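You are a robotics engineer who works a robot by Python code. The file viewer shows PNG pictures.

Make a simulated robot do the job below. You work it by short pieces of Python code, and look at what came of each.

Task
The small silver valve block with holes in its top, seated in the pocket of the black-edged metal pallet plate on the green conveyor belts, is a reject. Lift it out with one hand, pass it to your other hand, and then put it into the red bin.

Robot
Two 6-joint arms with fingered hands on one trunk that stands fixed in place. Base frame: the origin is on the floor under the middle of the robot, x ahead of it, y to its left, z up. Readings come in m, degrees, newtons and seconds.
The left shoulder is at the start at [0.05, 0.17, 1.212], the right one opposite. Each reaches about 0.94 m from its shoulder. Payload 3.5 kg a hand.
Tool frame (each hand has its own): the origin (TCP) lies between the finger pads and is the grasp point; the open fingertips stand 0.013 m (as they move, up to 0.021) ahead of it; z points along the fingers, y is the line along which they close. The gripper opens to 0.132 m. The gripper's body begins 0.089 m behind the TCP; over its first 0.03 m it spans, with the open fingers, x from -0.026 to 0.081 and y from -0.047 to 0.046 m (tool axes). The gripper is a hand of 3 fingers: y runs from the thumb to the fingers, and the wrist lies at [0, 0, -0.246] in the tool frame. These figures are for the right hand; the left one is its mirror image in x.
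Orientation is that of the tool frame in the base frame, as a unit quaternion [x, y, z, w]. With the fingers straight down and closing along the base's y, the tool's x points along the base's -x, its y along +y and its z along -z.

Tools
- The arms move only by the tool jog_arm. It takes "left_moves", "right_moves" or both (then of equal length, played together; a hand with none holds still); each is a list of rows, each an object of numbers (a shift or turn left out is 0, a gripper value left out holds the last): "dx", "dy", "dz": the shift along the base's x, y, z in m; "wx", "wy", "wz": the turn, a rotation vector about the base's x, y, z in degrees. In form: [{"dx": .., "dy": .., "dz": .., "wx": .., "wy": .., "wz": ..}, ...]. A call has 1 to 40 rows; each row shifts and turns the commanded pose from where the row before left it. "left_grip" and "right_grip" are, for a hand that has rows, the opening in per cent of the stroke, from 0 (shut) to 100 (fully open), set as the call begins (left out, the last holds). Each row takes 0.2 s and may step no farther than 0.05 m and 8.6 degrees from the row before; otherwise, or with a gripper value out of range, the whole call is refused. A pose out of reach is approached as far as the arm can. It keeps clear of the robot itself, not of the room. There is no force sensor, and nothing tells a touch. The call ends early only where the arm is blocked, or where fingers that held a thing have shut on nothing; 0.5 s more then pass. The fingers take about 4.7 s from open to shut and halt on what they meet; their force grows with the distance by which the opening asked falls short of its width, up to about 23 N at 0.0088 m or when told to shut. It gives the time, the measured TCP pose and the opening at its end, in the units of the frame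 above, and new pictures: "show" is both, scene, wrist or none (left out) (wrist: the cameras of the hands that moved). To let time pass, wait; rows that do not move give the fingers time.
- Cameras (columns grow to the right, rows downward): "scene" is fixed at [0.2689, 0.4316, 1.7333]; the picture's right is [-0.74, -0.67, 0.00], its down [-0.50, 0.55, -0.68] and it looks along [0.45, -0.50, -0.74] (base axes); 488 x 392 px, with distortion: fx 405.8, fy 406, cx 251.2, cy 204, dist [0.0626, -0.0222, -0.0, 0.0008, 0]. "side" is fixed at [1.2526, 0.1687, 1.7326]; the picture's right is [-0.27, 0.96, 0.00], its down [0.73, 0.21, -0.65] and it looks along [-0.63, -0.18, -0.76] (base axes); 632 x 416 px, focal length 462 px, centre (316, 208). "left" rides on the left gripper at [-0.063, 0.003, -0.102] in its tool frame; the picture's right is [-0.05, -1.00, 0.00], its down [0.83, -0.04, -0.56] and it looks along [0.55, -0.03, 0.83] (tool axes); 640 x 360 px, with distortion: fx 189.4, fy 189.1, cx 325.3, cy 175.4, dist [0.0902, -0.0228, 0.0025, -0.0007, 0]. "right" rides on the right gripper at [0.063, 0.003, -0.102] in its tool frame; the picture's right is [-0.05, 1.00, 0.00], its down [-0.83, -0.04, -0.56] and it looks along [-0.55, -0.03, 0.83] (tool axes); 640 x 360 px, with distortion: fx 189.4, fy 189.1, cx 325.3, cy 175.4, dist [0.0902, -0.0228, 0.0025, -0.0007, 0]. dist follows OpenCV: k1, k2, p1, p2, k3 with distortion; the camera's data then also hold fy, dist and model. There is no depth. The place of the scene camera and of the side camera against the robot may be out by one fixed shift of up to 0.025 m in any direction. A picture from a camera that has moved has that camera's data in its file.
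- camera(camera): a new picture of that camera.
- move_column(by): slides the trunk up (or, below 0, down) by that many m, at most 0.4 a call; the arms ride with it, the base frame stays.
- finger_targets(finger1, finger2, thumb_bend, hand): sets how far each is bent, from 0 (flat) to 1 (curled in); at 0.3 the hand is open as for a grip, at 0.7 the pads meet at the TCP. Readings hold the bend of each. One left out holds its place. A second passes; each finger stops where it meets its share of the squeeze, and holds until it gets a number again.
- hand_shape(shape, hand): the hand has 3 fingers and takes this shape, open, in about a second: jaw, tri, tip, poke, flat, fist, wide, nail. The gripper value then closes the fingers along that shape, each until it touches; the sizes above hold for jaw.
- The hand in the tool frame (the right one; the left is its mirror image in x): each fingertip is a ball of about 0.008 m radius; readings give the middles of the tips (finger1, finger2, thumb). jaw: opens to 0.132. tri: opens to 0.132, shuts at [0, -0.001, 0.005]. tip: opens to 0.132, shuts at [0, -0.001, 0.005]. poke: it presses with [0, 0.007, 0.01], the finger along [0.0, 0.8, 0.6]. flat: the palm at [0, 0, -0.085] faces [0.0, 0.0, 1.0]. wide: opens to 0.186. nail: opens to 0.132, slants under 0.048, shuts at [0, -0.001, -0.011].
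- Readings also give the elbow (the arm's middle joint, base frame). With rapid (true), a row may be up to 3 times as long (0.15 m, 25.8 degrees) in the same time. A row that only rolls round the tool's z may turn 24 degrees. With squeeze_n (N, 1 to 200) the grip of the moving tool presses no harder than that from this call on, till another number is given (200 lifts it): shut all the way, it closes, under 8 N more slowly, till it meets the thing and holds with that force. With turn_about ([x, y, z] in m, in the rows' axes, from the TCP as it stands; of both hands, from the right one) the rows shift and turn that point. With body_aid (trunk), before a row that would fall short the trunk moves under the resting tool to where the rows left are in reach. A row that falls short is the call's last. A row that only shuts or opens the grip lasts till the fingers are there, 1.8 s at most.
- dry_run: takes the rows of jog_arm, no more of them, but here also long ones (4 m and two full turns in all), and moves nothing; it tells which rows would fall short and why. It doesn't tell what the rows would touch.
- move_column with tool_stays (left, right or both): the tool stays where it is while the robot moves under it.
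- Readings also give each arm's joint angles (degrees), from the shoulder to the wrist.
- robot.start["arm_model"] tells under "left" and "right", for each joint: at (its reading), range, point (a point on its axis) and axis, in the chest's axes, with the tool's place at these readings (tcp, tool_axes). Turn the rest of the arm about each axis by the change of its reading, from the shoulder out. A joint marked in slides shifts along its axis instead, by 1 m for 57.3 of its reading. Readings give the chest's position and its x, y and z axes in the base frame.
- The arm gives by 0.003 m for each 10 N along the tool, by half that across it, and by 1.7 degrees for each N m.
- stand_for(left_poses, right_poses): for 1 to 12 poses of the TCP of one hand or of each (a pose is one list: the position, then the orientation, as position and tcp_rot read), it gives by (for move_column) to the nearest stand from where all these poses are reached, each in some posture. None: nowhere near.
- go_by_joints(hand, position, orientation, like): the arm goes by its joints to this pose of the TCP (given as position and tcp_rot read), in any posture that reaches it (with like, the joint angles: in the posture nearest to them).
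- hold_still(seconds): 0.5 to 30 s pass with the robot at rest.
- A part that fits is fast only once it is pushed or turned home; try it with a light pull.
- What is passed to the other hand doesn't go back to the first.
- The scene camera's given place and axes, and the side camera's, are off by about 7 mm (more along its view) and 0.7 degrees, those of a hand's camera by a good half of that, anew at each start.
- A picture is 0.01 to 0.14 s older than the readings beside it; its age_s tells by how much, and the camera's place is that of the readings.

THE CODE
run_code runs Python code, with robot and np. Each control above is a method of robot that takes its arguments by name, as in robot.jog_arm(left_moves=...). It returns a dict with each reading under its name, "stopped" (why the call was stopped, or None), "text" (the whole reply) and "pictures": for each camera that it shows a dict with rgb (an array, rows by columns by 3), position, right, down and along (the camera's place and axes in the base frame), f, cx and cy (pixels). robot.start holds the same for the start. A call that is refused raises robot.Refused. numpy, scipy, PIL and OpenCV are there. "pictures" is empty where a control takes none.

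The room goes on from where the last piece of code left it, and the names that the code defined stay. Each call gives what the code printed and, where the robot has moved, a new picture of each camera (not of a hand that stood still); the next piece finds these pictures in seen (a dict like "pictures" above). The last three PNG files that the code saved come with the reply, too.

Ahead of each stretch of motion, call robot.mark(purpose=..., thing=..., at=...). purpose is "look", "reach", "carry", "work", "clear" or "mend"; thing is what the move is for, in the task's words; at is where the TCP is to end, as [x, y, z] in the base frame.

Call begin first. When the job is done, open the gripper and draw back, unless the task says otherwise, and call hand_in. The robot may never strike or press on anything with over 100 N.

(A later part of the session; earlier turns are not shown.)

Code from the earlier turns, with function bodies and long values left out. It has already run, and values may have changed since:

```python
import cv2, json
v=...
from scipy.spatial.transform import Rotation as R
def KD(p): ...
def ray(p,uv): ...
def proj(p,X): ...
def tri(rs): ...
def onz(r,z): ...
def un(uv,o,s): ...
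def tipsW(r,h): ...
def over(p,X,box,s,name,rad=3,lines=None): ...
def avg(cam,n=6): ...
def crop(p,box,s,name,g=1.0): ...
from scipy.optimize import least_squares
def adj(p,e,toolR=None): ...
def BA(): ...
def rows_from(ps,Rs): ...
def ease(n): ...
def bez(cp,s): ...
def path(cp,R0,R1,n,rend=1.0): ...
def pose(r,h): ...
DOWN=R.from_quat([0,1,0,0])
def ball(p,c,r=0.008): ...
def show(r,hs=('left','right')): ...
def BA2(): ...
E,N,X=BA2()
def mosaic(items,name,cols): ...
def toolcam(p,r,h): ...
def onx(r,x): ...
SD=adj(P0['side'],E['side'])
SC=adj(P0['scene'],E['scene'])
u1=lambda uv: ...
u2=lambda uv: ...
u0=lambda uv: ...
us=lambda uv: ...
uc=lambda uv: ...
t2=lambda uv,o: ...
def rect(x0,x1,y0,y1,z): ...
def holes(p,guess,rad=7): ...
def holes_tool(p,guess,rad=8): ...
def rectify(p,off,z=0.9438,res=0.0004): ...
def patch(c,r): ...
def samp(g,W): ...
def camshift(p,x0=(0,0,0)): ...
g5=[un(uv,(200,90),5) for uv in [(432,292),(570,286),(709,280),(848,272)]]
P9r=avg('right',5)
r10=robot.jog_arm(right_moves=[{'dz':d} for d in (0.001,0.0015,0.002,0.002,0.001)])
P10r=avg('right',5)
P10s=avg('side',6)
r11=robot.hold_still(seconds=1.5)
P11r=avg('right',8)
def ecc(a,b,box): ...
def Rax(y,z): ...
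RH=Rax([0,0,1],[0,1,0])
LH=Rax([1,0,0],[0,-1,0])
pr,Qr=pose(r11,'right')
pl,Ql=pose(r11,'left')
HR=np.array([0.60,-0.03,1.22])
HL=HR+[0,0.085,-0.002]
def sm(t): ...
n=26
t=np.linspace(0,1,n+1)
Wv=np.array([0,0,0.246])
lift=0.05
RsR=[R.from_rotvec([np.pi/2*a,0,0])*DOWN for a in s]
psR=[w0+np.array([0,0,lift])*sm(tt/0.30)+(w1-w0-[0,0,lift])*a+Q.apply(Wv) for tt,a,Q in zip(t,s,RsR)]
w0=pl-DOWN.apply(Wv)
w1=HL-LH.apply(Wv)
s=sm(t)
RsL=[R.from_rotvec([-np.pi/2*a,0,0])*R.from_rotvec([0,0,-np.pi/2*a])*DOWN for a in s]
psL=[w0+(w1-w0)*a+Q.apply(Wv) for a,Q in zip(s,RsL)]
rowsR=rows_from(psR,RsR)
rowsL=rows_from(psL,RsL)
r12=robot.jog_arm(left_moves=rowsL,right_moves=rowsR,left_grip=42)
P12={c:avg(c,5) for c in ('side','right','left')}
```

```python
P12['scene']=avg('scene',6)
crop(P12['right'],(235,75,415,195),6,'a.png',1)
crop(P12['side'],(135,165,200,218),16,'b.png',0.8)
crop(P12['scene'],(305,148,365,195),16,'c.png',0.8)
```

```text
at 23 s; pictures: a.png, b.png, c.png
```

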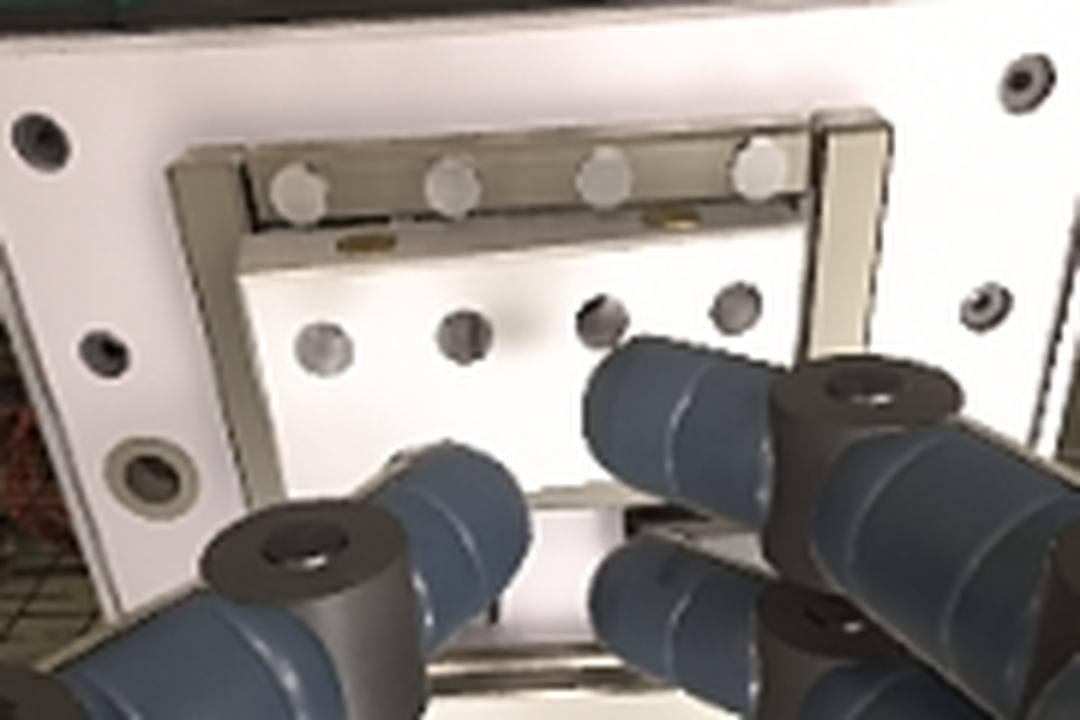

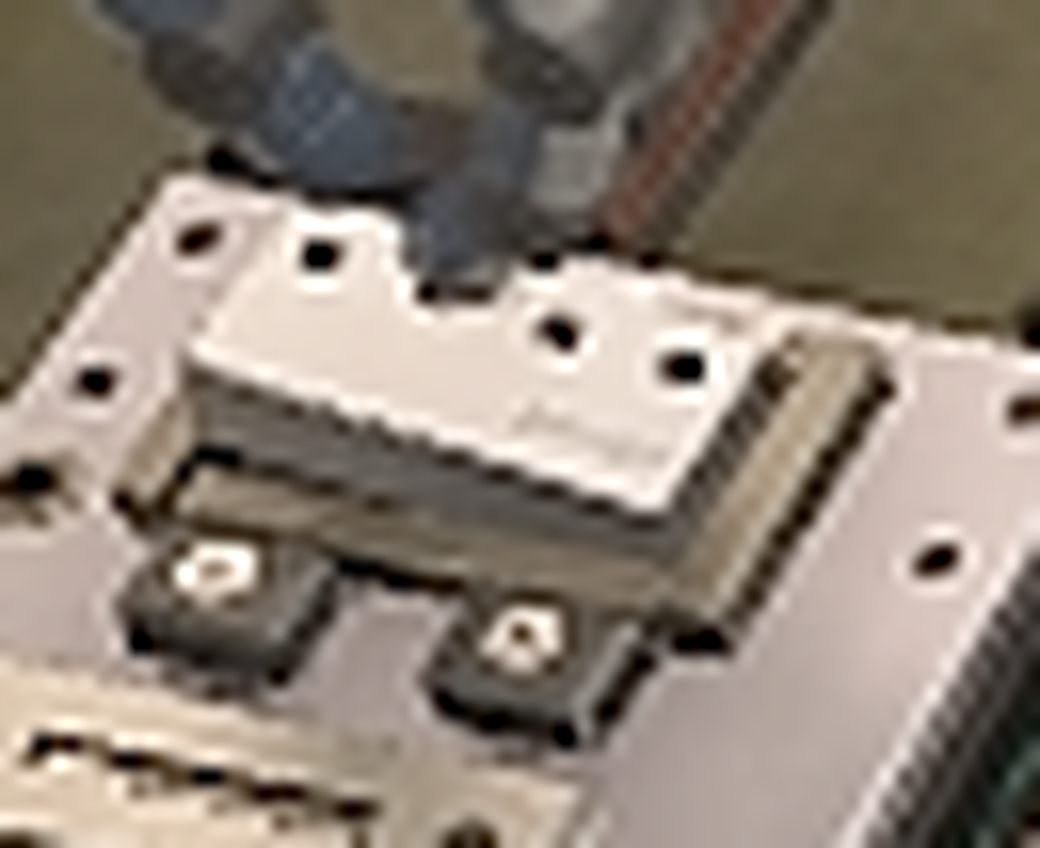

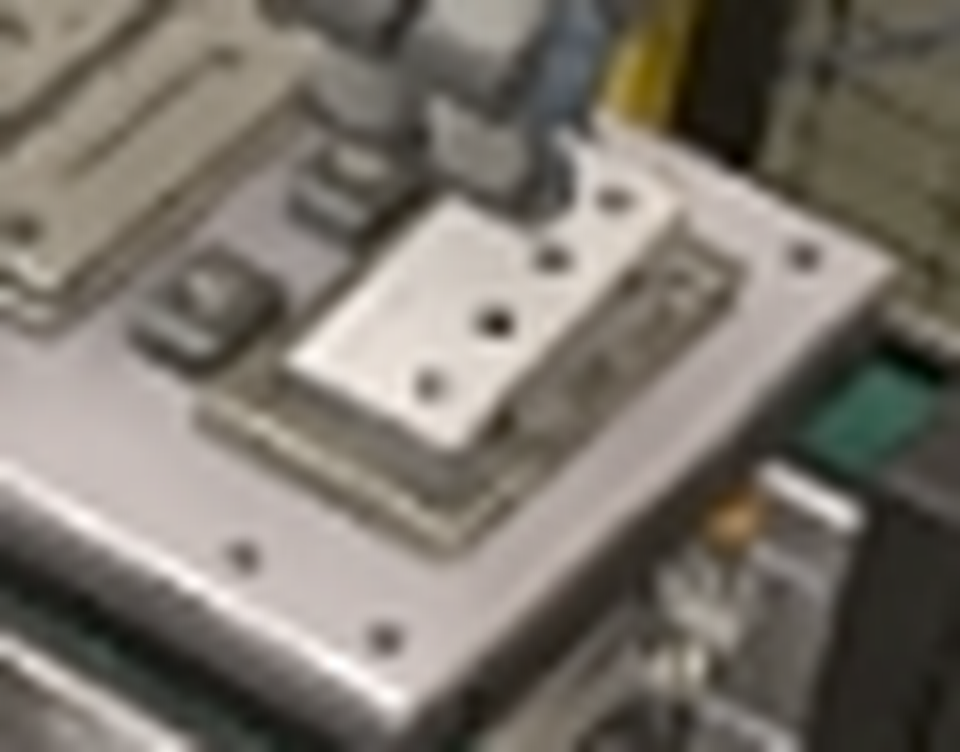

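```python
A12=adj(P12['right'],E['right'],R.from_quat(r12['right_tcp_rot']))
uu=lambda uv:un(uv,(235,75),6)
ref=[(X['p1'],uu((41,142))),(X['p2'],uu((105,354))),(X['p3'],uu((151,478))),(X['p4'],uu((1027,83))),(X['p5'],uu((987,307)))]
def fixcam(A,ref):
    W=np.array([a for a,b in ref]);U=np.array([b for a,b in ref])
    s=least_squares(lambda d:np.r_[(proj(adj(A,np.r_[d/1000,0,0,0]),W)-U).ravel()/0.3,d/1.0],np.zeros(3)+1e-3); print('cam fix',s.x,s.cost)
    return adj(A,np.r_[s.x/1000,0,0,0]),s.x/1000
A12,d12=fixcam(A12,ref)
Lb,Wb,Hb=0.0715,0.034,0.018
M={'h1':(-.0068,-.027,0),'h2':(-.0068,-.009,0),'h3':(-.0068,.009,0),'h4':(-.0068,.027,0),'c1':(-.0168,-.0355,0),'c2':(-.0168,.0355,0),'c3':(.0168,.0355,0),'c4':(.0168,-.0355,0)}
ob=[(A12,'h1',uu((324,349))),(A12,'h2',uu((465,337))),(A12,'h3',uu((602,321))),(A12,'h4',uu((736,308))),(A12,'c1',uu((238,273))),(A12,'c2',uu((806,221))),
(SD,'h1',un((320,254),(135,165),16)),(SD,'h3',un((560,333),(135,165),16)),(SD,'h4',un((685,367),(135,165),16)),(SD,'c4',un((182,355),(135,165),16)),(SD,'c3',un((665,516),(135,165),16)),
(SC,'h1',un((613,198),(305,148),16)),(SC,'h2',un((552,260),(305,148),16)),(SC,'h3',un((494,323),(305,148),16)),(SC,'h4',un((430,385),(305,148),16))]
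def fitblock(ob,x0,M=M):
    f=lambda x:np.concatenate([proj(c,x[:3]/1000+R.from_rotvec(x[3:],degrees=True).apply(M[k]))[0]-uv for c,k,uv in ob])
    s=least_squares(f,x0); print(s.x,np.abs(s.fun).max()); return s.x[:3]/1000,R.from_rotvec(s.x[3:],degrees=True)
bt,bR=fitblock(ob,[658,-358,967,-7,0.1,0.1])
def boxlines(t,Q,H=Hb):
    top=np.array(rect(-Wb/2,Wb/2,-Lb/2,Lb/2,0)); bot=top-[0,0,H]
    return [t+Q.apply(top),t+Q.apply(bot)]+[t+Q.apply([a,b]) for a,b in zip(top[:4],bot[:4])]
print(np.array(boxlines(bt,bR)[:2]))
over(SD,None,(135,165,200,218),16,'a.png',lines=boxlines(bt,bR))
over(A12,None,(235,75,415,195),6,'b.png',lines=boxlines(bt,bR))
```

```text
cam fix [0.9096 0.4299 0.002 ] 0.9411563845617156
[ 657.3476 -358.0012  966.7521   -9.2967    0.9165   -0.3881] 0.44845745920028435
[[[ 0.6402 -0.3931  0.9728]
  [ 0.6742 -0.3934  0.9723]
  [ 0.6745 -0.3229  0.9607]
  [ 0.6405 -0.3226  0.9612]
  [ 0.6402 -0.3931  0.9728]]

 [[ 0.6399 -0.3961  0.955 ]
  [ 0.6739 -0.3963  0.9545]
  [ 0.6742 -0.3258  0.943 ]
  [ 0.6402 -0.3255  0.9435]
  [ 0.6399 -0.3961  0.955 ]]]
at 23 s; pictures: a.png, b.png
```

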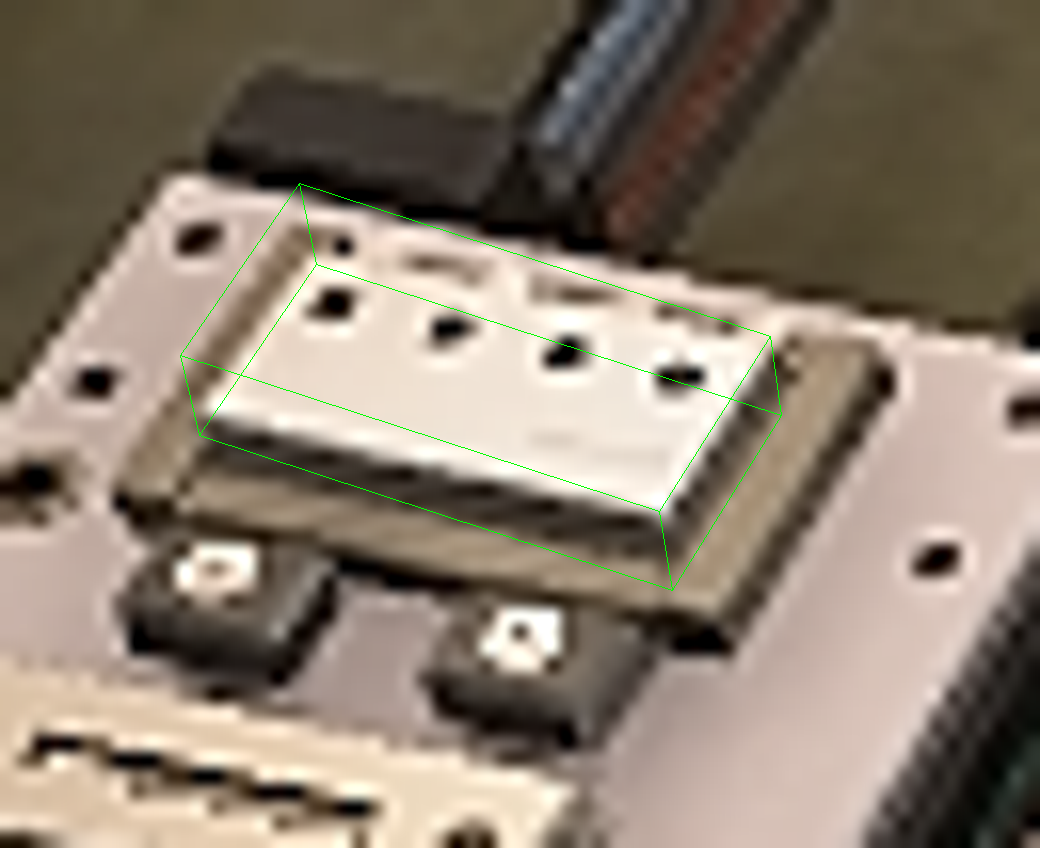

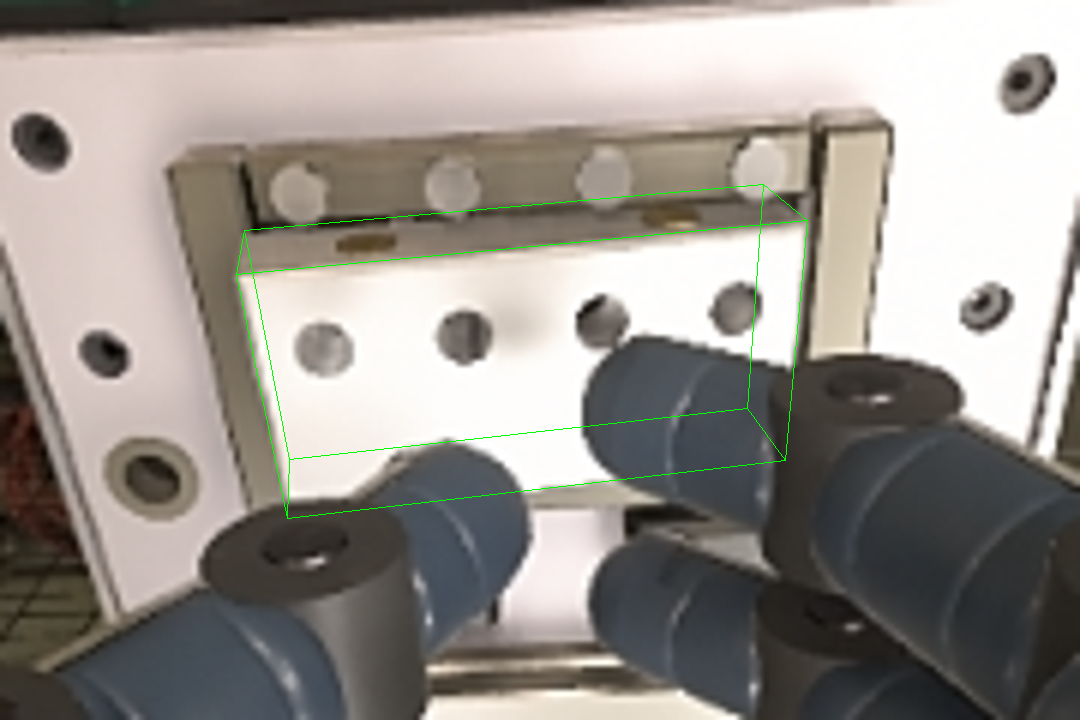

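```python
RG=R.from_rotvec([-5,0,0],degrees=True)*R.from_rotvec([0,0,-90.3],degrees=True)*DOWN
G=np.array([0.6574,-0.3765,0.9697])
p,Q=pose(r12,'right')
hover=G+[0,0,0.026]
rows=path([p+d12,hover],Q,RG,17)
print(max(np.linalg.norm([q['wx'],q['wy'],q['wz']]) for q in rows)); print(robot.dry_run(right_moves=rows)['text'])
robot.mark(purpose='mend',thing='silver valve block',at=G.tolist())
r13=robot.jog_arm(right_moves=rows,right_grip=31)
show(r13,['right'])
P13={c:avg(c,5) for c in ('side','right')}
crop(P13['right'],(220,50,440,230),5,'a.png',0.8)
crop(P13['side'],(125,150,205,220),12,'b.png',0.7)
```

```text
7.97766269786442
every row is in reach
right fingertips at the last pose, as now bent (base frame): [[0.669, -0.366, 0.99], [0.668, -0.39, 0.992], [0.647, -0.378, 0.992]]
stopped None clock 26.6 chest [0.0004, -0.001, 1.2103]
right position [0.656, -0.3781, 0.9955]
right tcp_rot [0.708, 0.705, -0.03, 0.03]
right width 0.0393
right bend [0.58, 0.58, 0.58]
right fingertips [[0.012, 0.0276, 0.0048], [-0.0124, 0.0276, 0.0052], [-0.0004, -0.0291, 0.0039]]
right joint angles [17.1, 92.7, 0.0, 12.3, -4.7, -91.3, -17.0]
at 27 s; pictures: scene, right, left, side, a.png, b.png
```

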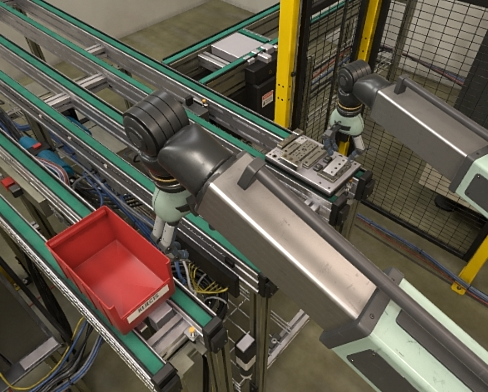

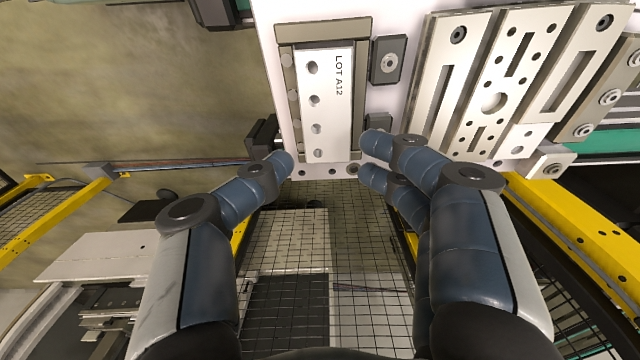

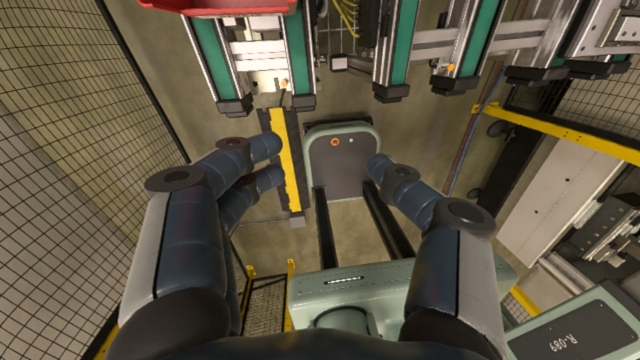

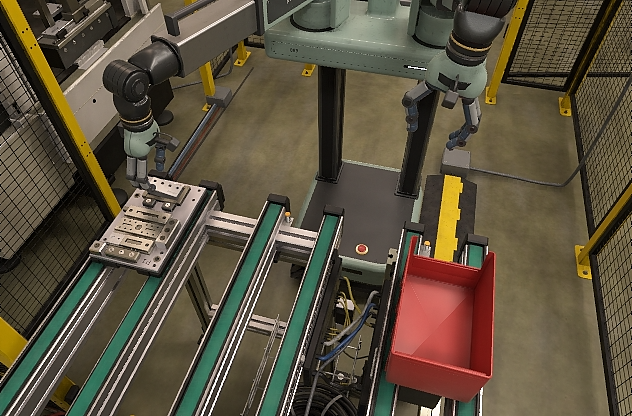

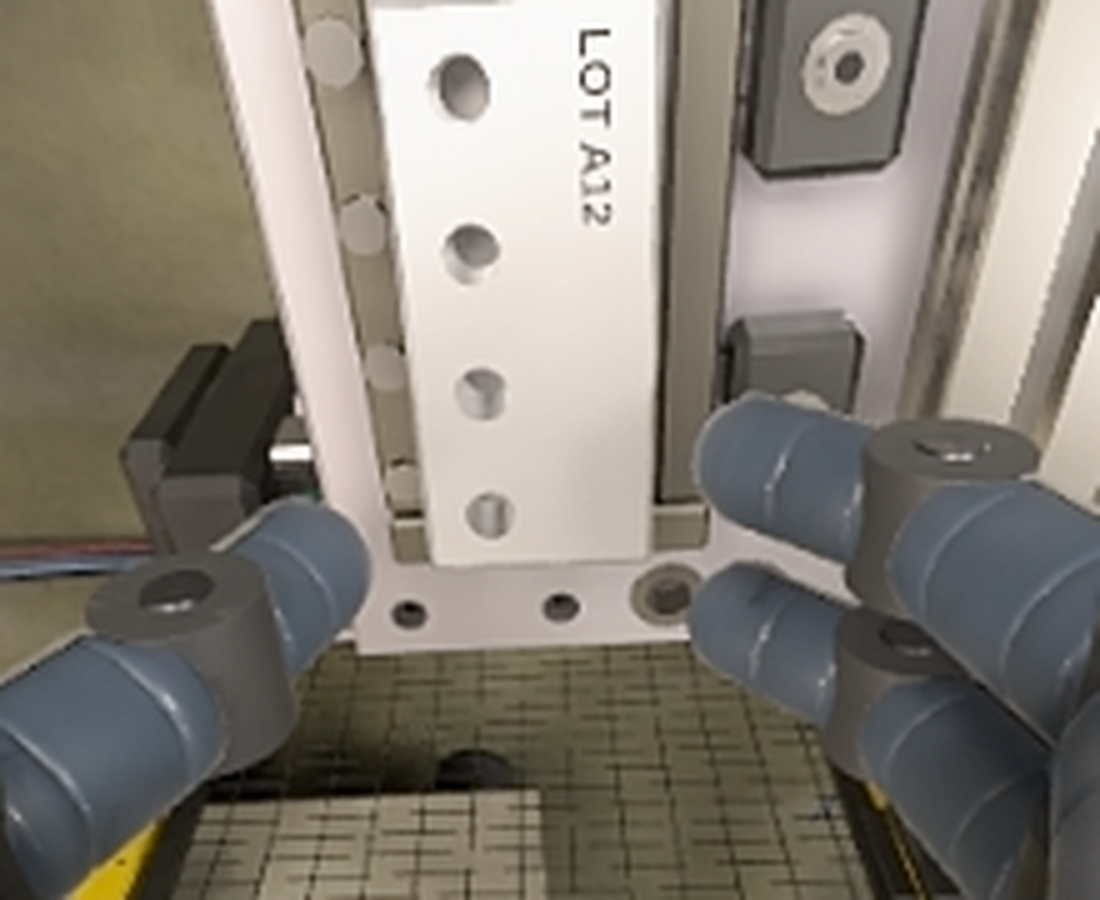

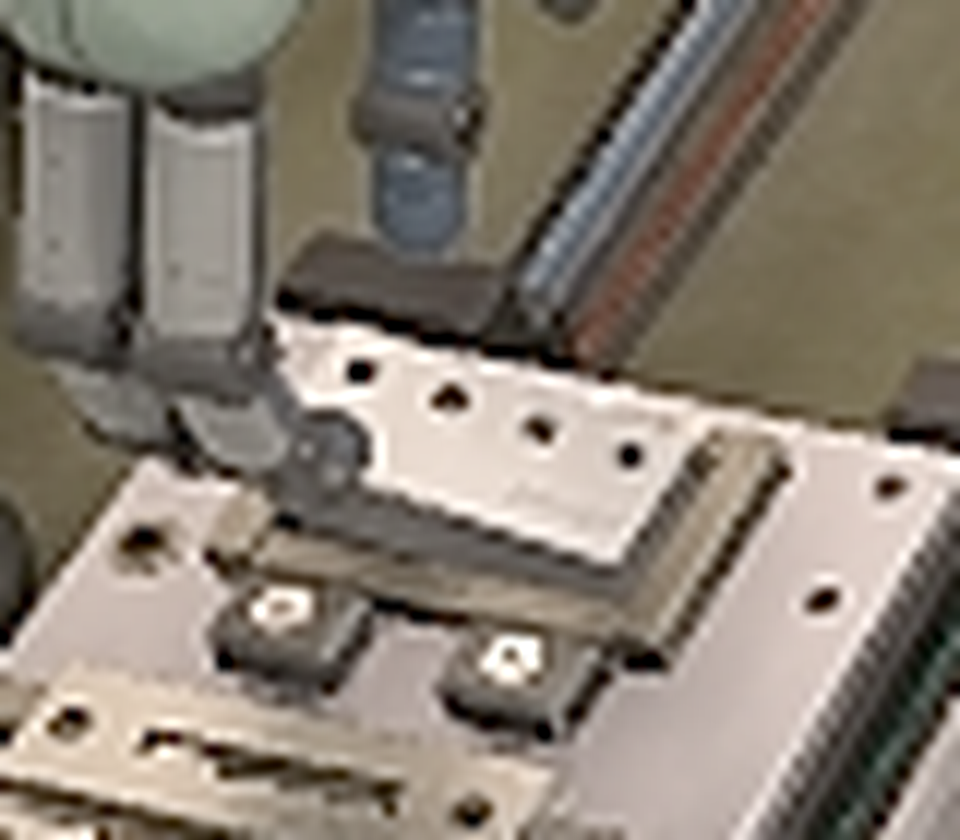

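```python
p13,Q13=pose(r13,'right')
A13=adj(P13['right'],E['right'],Q13)
uu=lambda uv:un(uv,(220,50),5)
ob=[(A13,'h4',uu((461,87))),(A13,'h3',uu((471,254))),(A13,'h2',uu((481,394))),(A13,'h1',uu((490,516))),(A13,'c1',uu((431,566))),(A13,'c4',uu((647,556))),(A13,'c2',uu((370,9)))]
bt13,bR13=fitblock(ob,[658,-358,967,-7,0.1,0.1])
A13f,d13=fixcam(A13,[(X['p1'],uu((409,615))),(X['p2'],uu((561,607))),(X['p3'],uu((669,595))),(X['s2'],uu((848,65)))]+[(bt+bR.apply(M[k]),uv) for _,k,uv in ob])
T13=tipsW(r13,'right'); print(T13,T13+d13)
over(A13,T13,(220,30,440,230),5,'a.png',lines=boxlines(bt13,bR13)[:1]+[ball(A13,c) for c in T13])
```

```text
[ 655.8329 -357.5715  965.4538  -11.0221    1.3064   -0.731 ] 0.7559443300589948
cam fix [ 1.3844 -0.6875  0.1856] 20.91596406992475
[[ 0.6836 -0.3667  0.9897]
 [ 0.6835 -0.391   0.9914]
 [ 0.6269 -0.3787  0.9916]] [[ 0.685  -0.3674  0.9899]
 [ 0.6849 -0.3917  0.9916]
 [ 0.6283 -0.3794  0.9918]]
at 27 s; pictures: a.png
```

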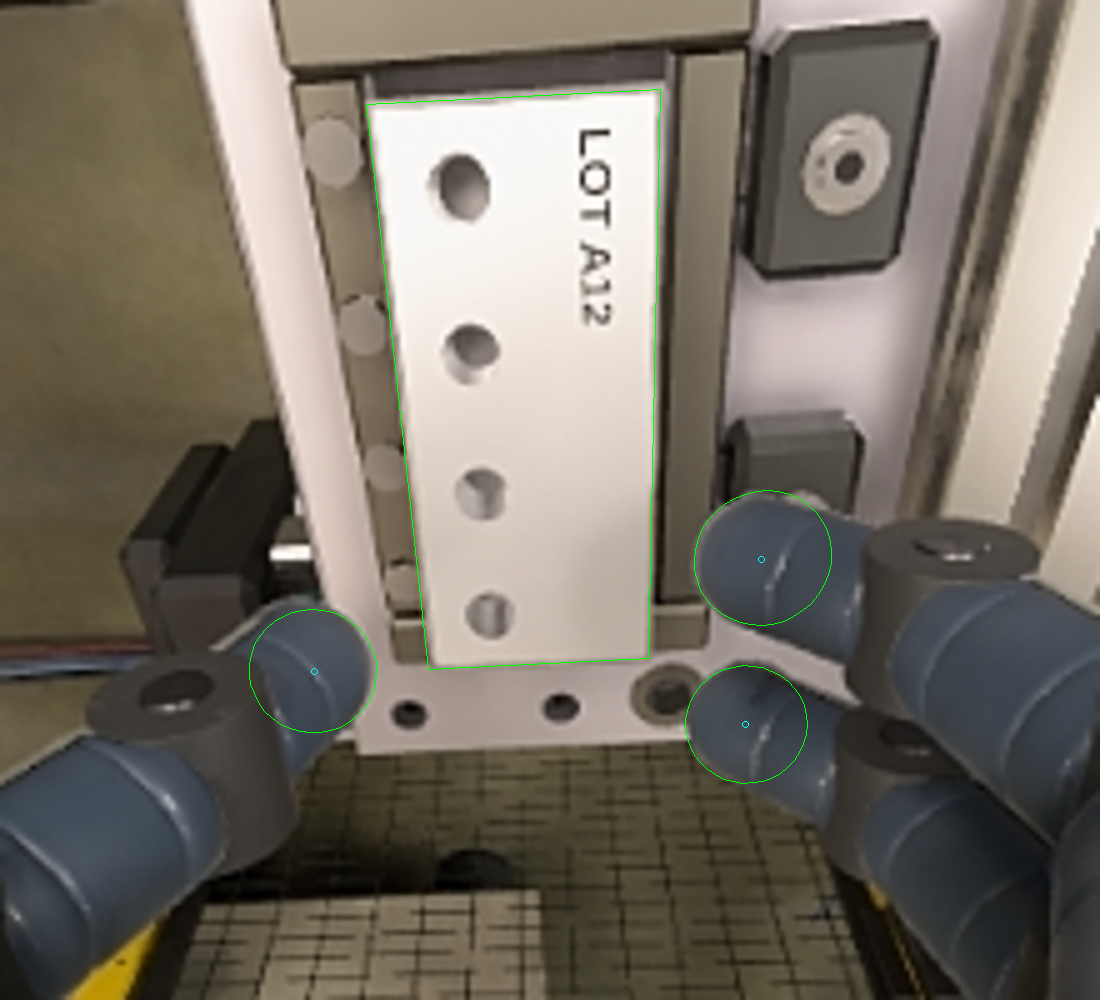

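```python
rows=path([[0,0,0],[0,0.003,-0.010],[0,0.003,-0.0258]],DOWN,DOWN,6)
r14=robot.jog_arm(right_moves=rows)
show(r14,['right'])
P14={c:avg(c,5) for c in ('side','right')}
crop(P14['right'],(220,50,440,230),5,'a.png',0.8)
crop(P14['side'],(125,150,205,220),12,'b.png',0.7)
```

```text
stopped None clock 28.3 chest [0.0004, -0.001, 1.2103]
right position [0.6554, -0.3752, 0.971]
right tcp_rot [0.708, 0.705, -0.03, 0.03]
right width 0.0393
right bend [0.58, 0.58, 0.58]
right fingertips [[0.012, 0.0276, 0.0048], [-0.0124, 0.0276, 0.0052], [-0.0004, -0.0291, 0.0039]]
right joint angles [16.8, 90.5, 0.0, 12.2, -4.8, -89.1, -16.6]
at 28 s; pictures: scene, right, side, a.png, b.png
```

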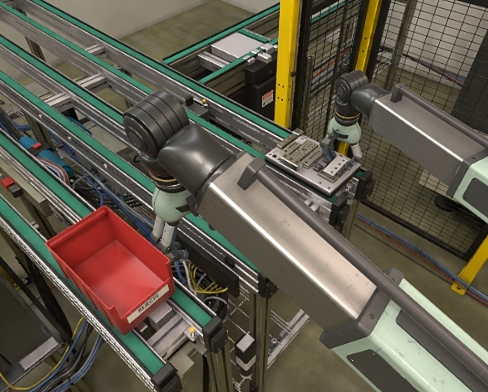

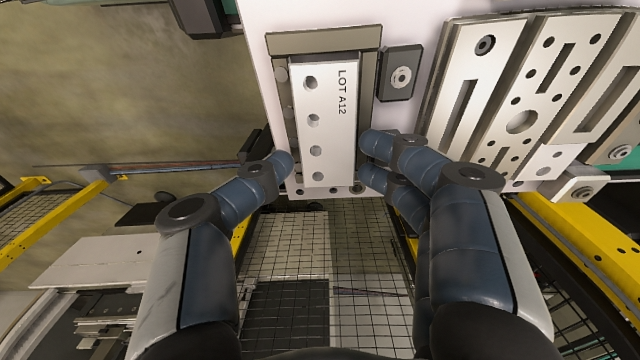

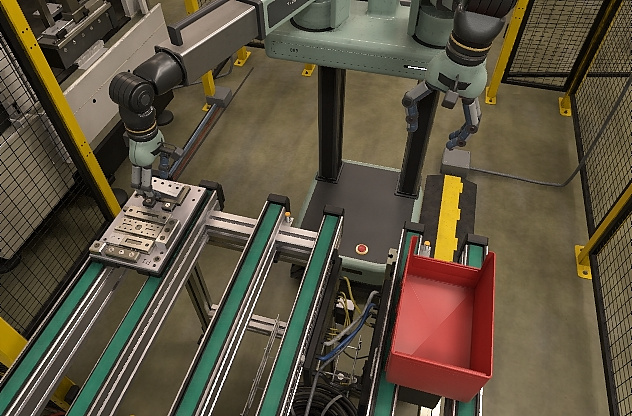

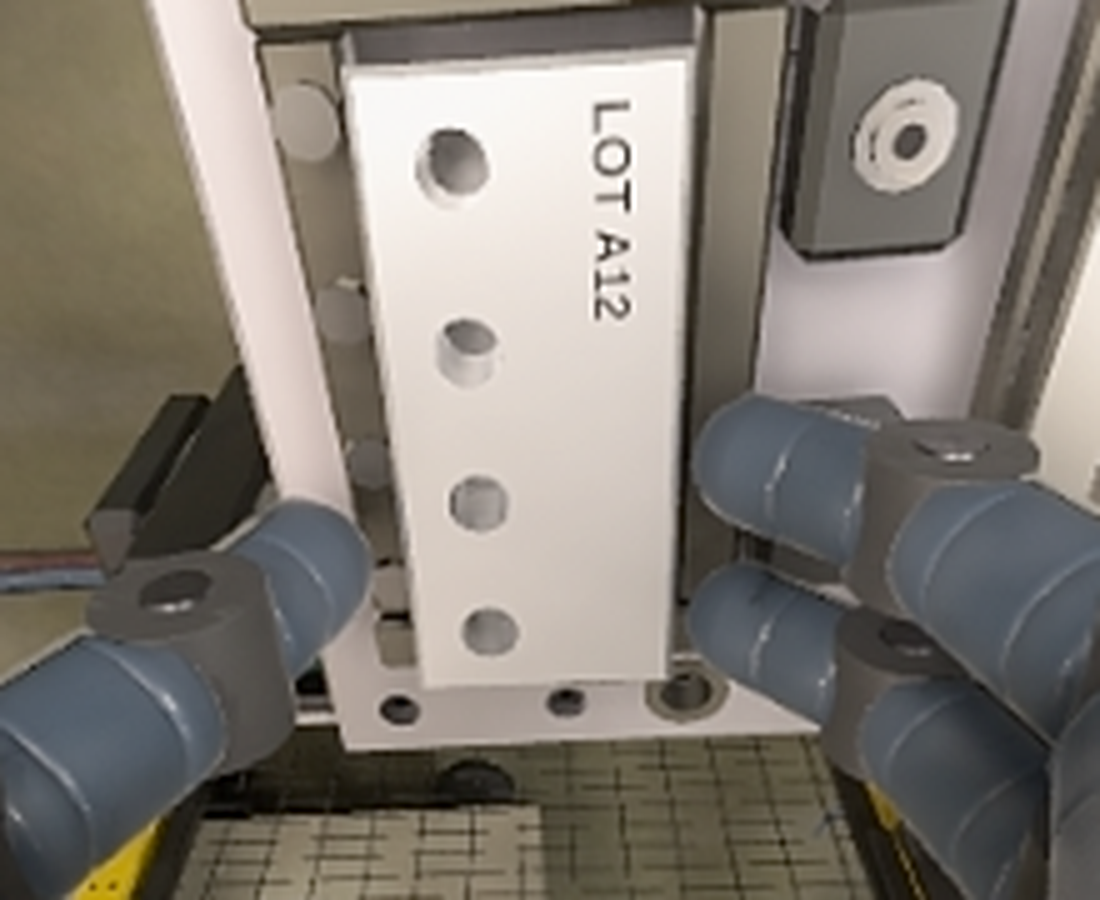

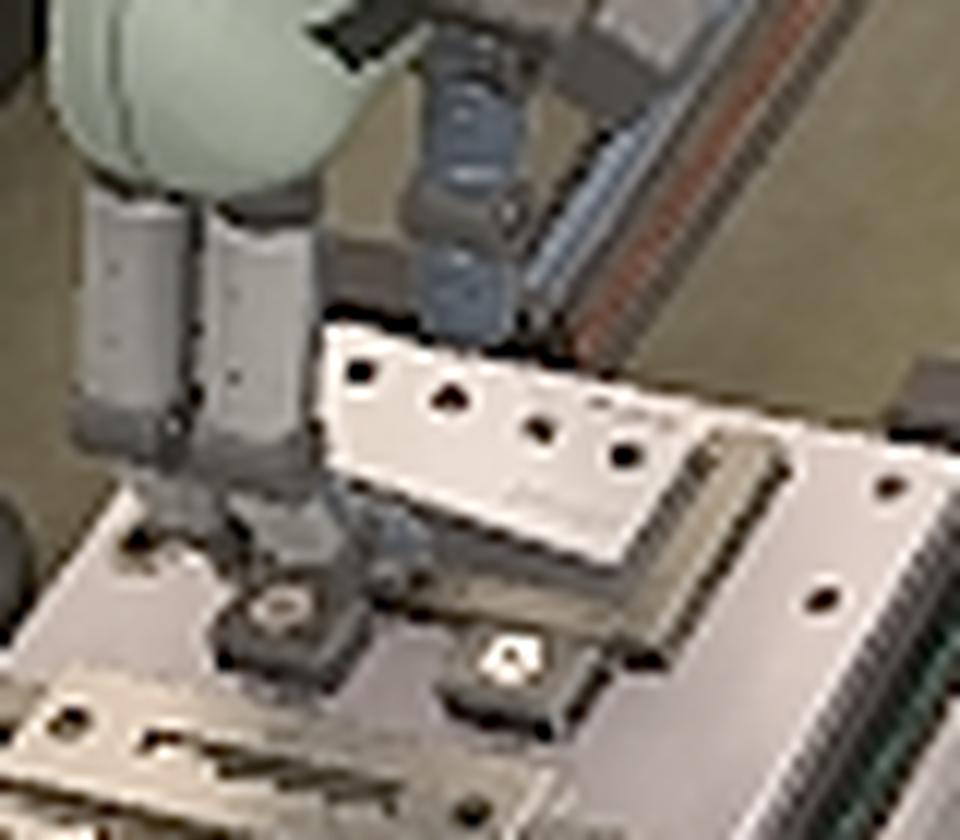

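```python
p14,Q14=pose(r14,'right')
A14=adj(P14['right'],E['right'],Q14)
ob=[(A14,'h4',uu((452,168))),(A14,'h3',uu((466,353))),(A14,'h2',uu((479,504))),(A14,'h1',uu((490,631))),(A14,'c1',uu((422,688))),(A14,'c4',uu((668,677))),(A14,'c2',uu((344,72))),(A14,'c3',uu((694,49)))]
bt14,bR14=fitblock(ob,[658,-358,967,-7,0.1,0.1])
A14f,d14=fixcam(A14,[(X['p1'],uu((400,709))),(X['p2'],uu((566,702))),(X['p3'],uu((686,691))),(X['s2'],uu((905,136)))]+[(bt+bR.apply(M[k]),uv) for _,k,uv in ob])
T14=tipsW(r14,'right'); print(T14+d14)
print(bR14.inv().apply(T14-bt14)); print(bR.inv().apply(T14+d14-bt))
```

```text
[ 656.0347 -357.102   967.2404   -8.6633    0.6455   -0.5739] 0.740356641468793
cam fix [ 1.354  -0.8094 -0.0432] 15.883270022490214
[[ 0.6844 -0.3646  0.9652]
 [ 0.6843 -0.3889  0.9668]
 [ 0.6277 -0.3766  0.9671]]
[[ 0.0271 -0.006  -0.0027]
 [ 0.0272 -0.0304 -0.0047]
 [-0.0295 -0.0187 -0.0033]]
[[ 0.0271 -0.0061 -0.0022]
 [ 0.0272 -0.0304 -0.0045]
 [-0.0295 -0.0186 -0.0032]]
at 28 s; pictures: none, as the robot has not moved
```

```python
r=robot.jog_arm(right_moves=[{'dz':-0.0012}])
print(r['right_position'])
r15=robot.jog_arm(right_moves=[{}],right_grip=0,squeeze_n=20)
show(r15,['right'])
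P15={c:avg(c,5) for c in ('side','right')}
crop(P15['right'],(220,50,440,230),5,'a.png',0.8)
crop(P15['side'],(125,150,205,220),12,'b.png',0.7)
```

```text
[0.656, -0.3759, 0.9693]
stopped None clock 30.8 chest [0.0004, -0.001, 1.2103]
right position [0.657, -0.3759, 0.968]
right tcp_rot [0.708, 0.705, -0.031, 0.031]
right width 0.0298
right bend [0.61, 0.61, 0.62]
right fingertips [[0.0125, 0.0231, 0.0051], [-0.0118, 0.023, 0.005], [0.0008, -0.0222, 0.0034]]
right joint angles [16.8, 90.3, 0.0, 12.2, -4.8, -88.8, -16.5]
at 31 s; pictures: scene, right, side, a.png, b.png
```

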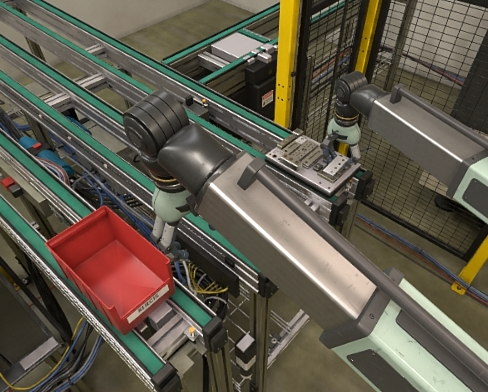

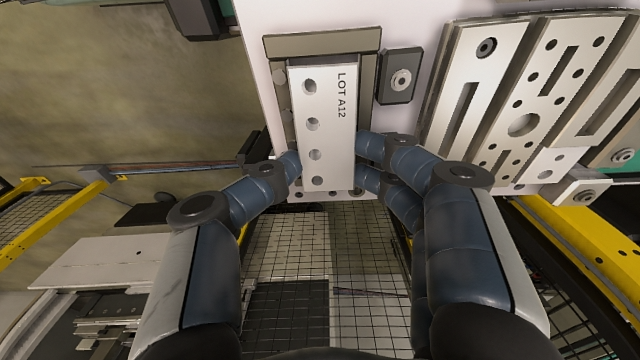

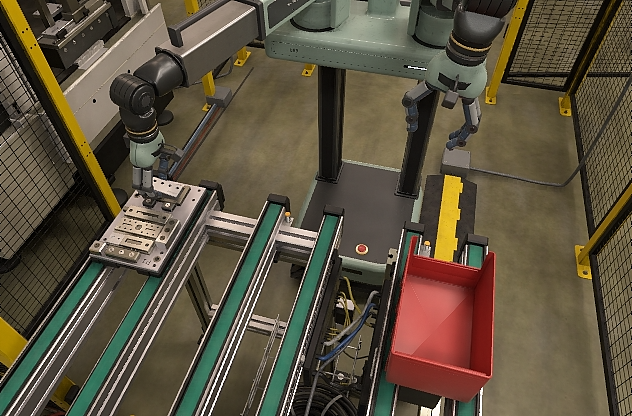

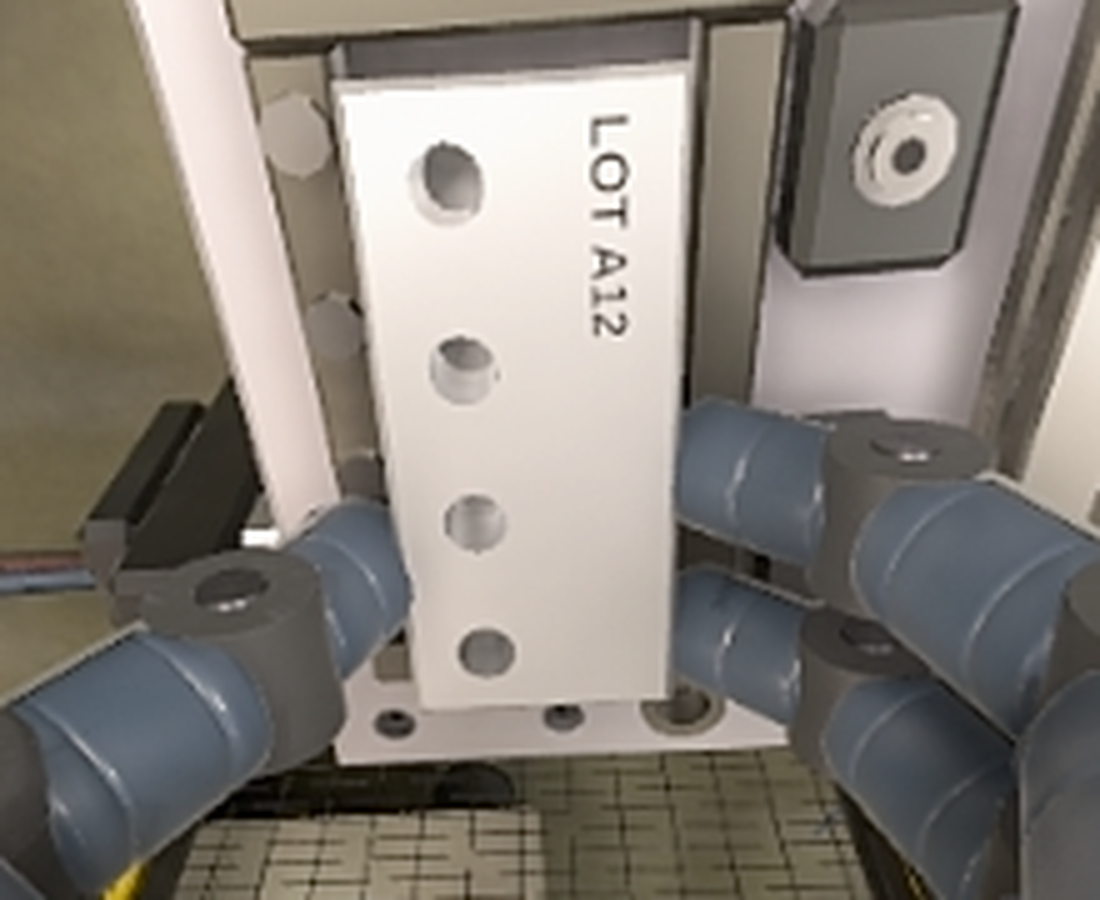

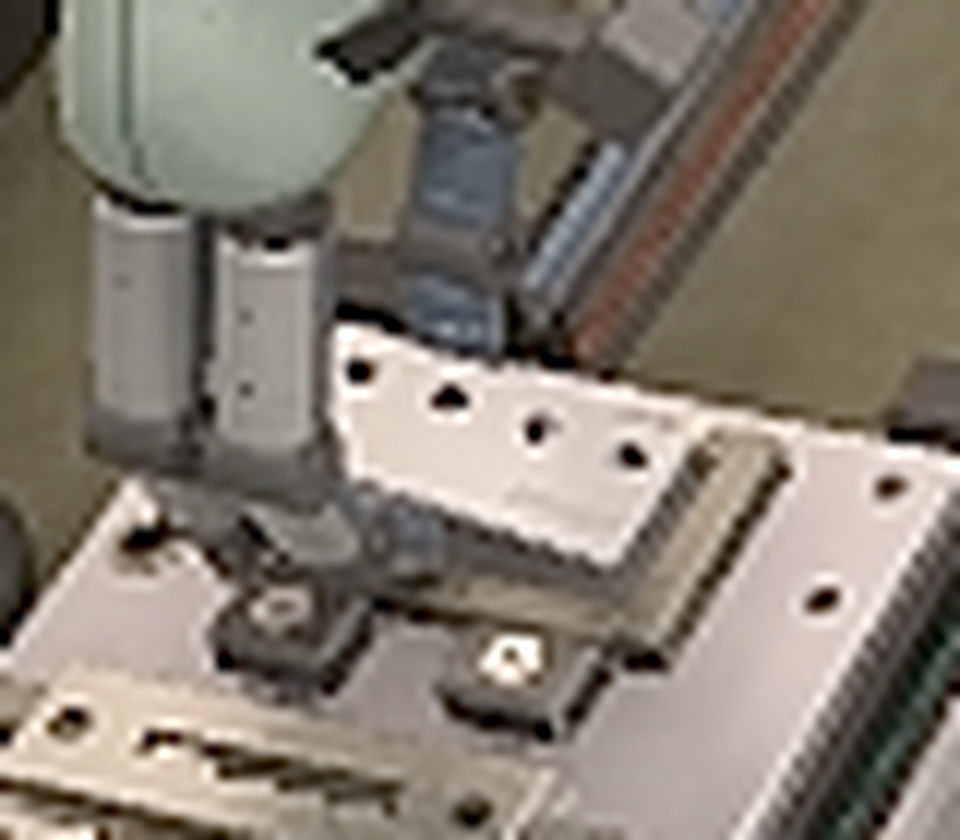

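```python
robot.mark(purpose='carry',thing='silver valve block',at=[0.657,-0.376,0.998])
r16=robot.jog_arm(right_moves=path([[0,0,0],[0,0,0.03]],DOWN,DOWN,7))
show(r16,['right'])
P16={c:avg(c,5) for c in ('side','right')}
crop(P16['right'],(220,50,440,230),5,'a.png',0.8)
crop(P16['side'],(125,150,205,220),12,'b.png',0.7)
g15=[uu(q) for q in [(486,652),(475,522),(463,370),(447,184)]]
print(holes(P15['right'],g15,9),holes(P16['right'],g15,9))
```

```text
stopped None clock 32.6 chest [0.0004, -0.001, 1.2103]
right position [0.6572, -0.3745, 0.9982]
right tcp_rot [0.708, 0.705, -0.031, 0.031]
right width 0.0298
right bend [0.61, 0.61, 0.62]
right fingertips [[0.0125, 0.0231, 0.0051], [-0.0118, 0.023, 0.005], [0.0008, -0.0222, 0.0034]]
right joint angles [16.8, 93.0, 0.0, 12.3, -4.8, -91.6, -16.7]
[[316.7808 180.2056]
 [314.2303 154.1815]
 [311.7251 123.2858]
 [309.3252  86.0399]] [[316.8112 180.168 ]
 [314.1987 154.1589]
 [311.6371 123.23  ]
 [309.3527  85.8603]]
at 33 s; pictures: scene, right, side, a.png, b.png
```

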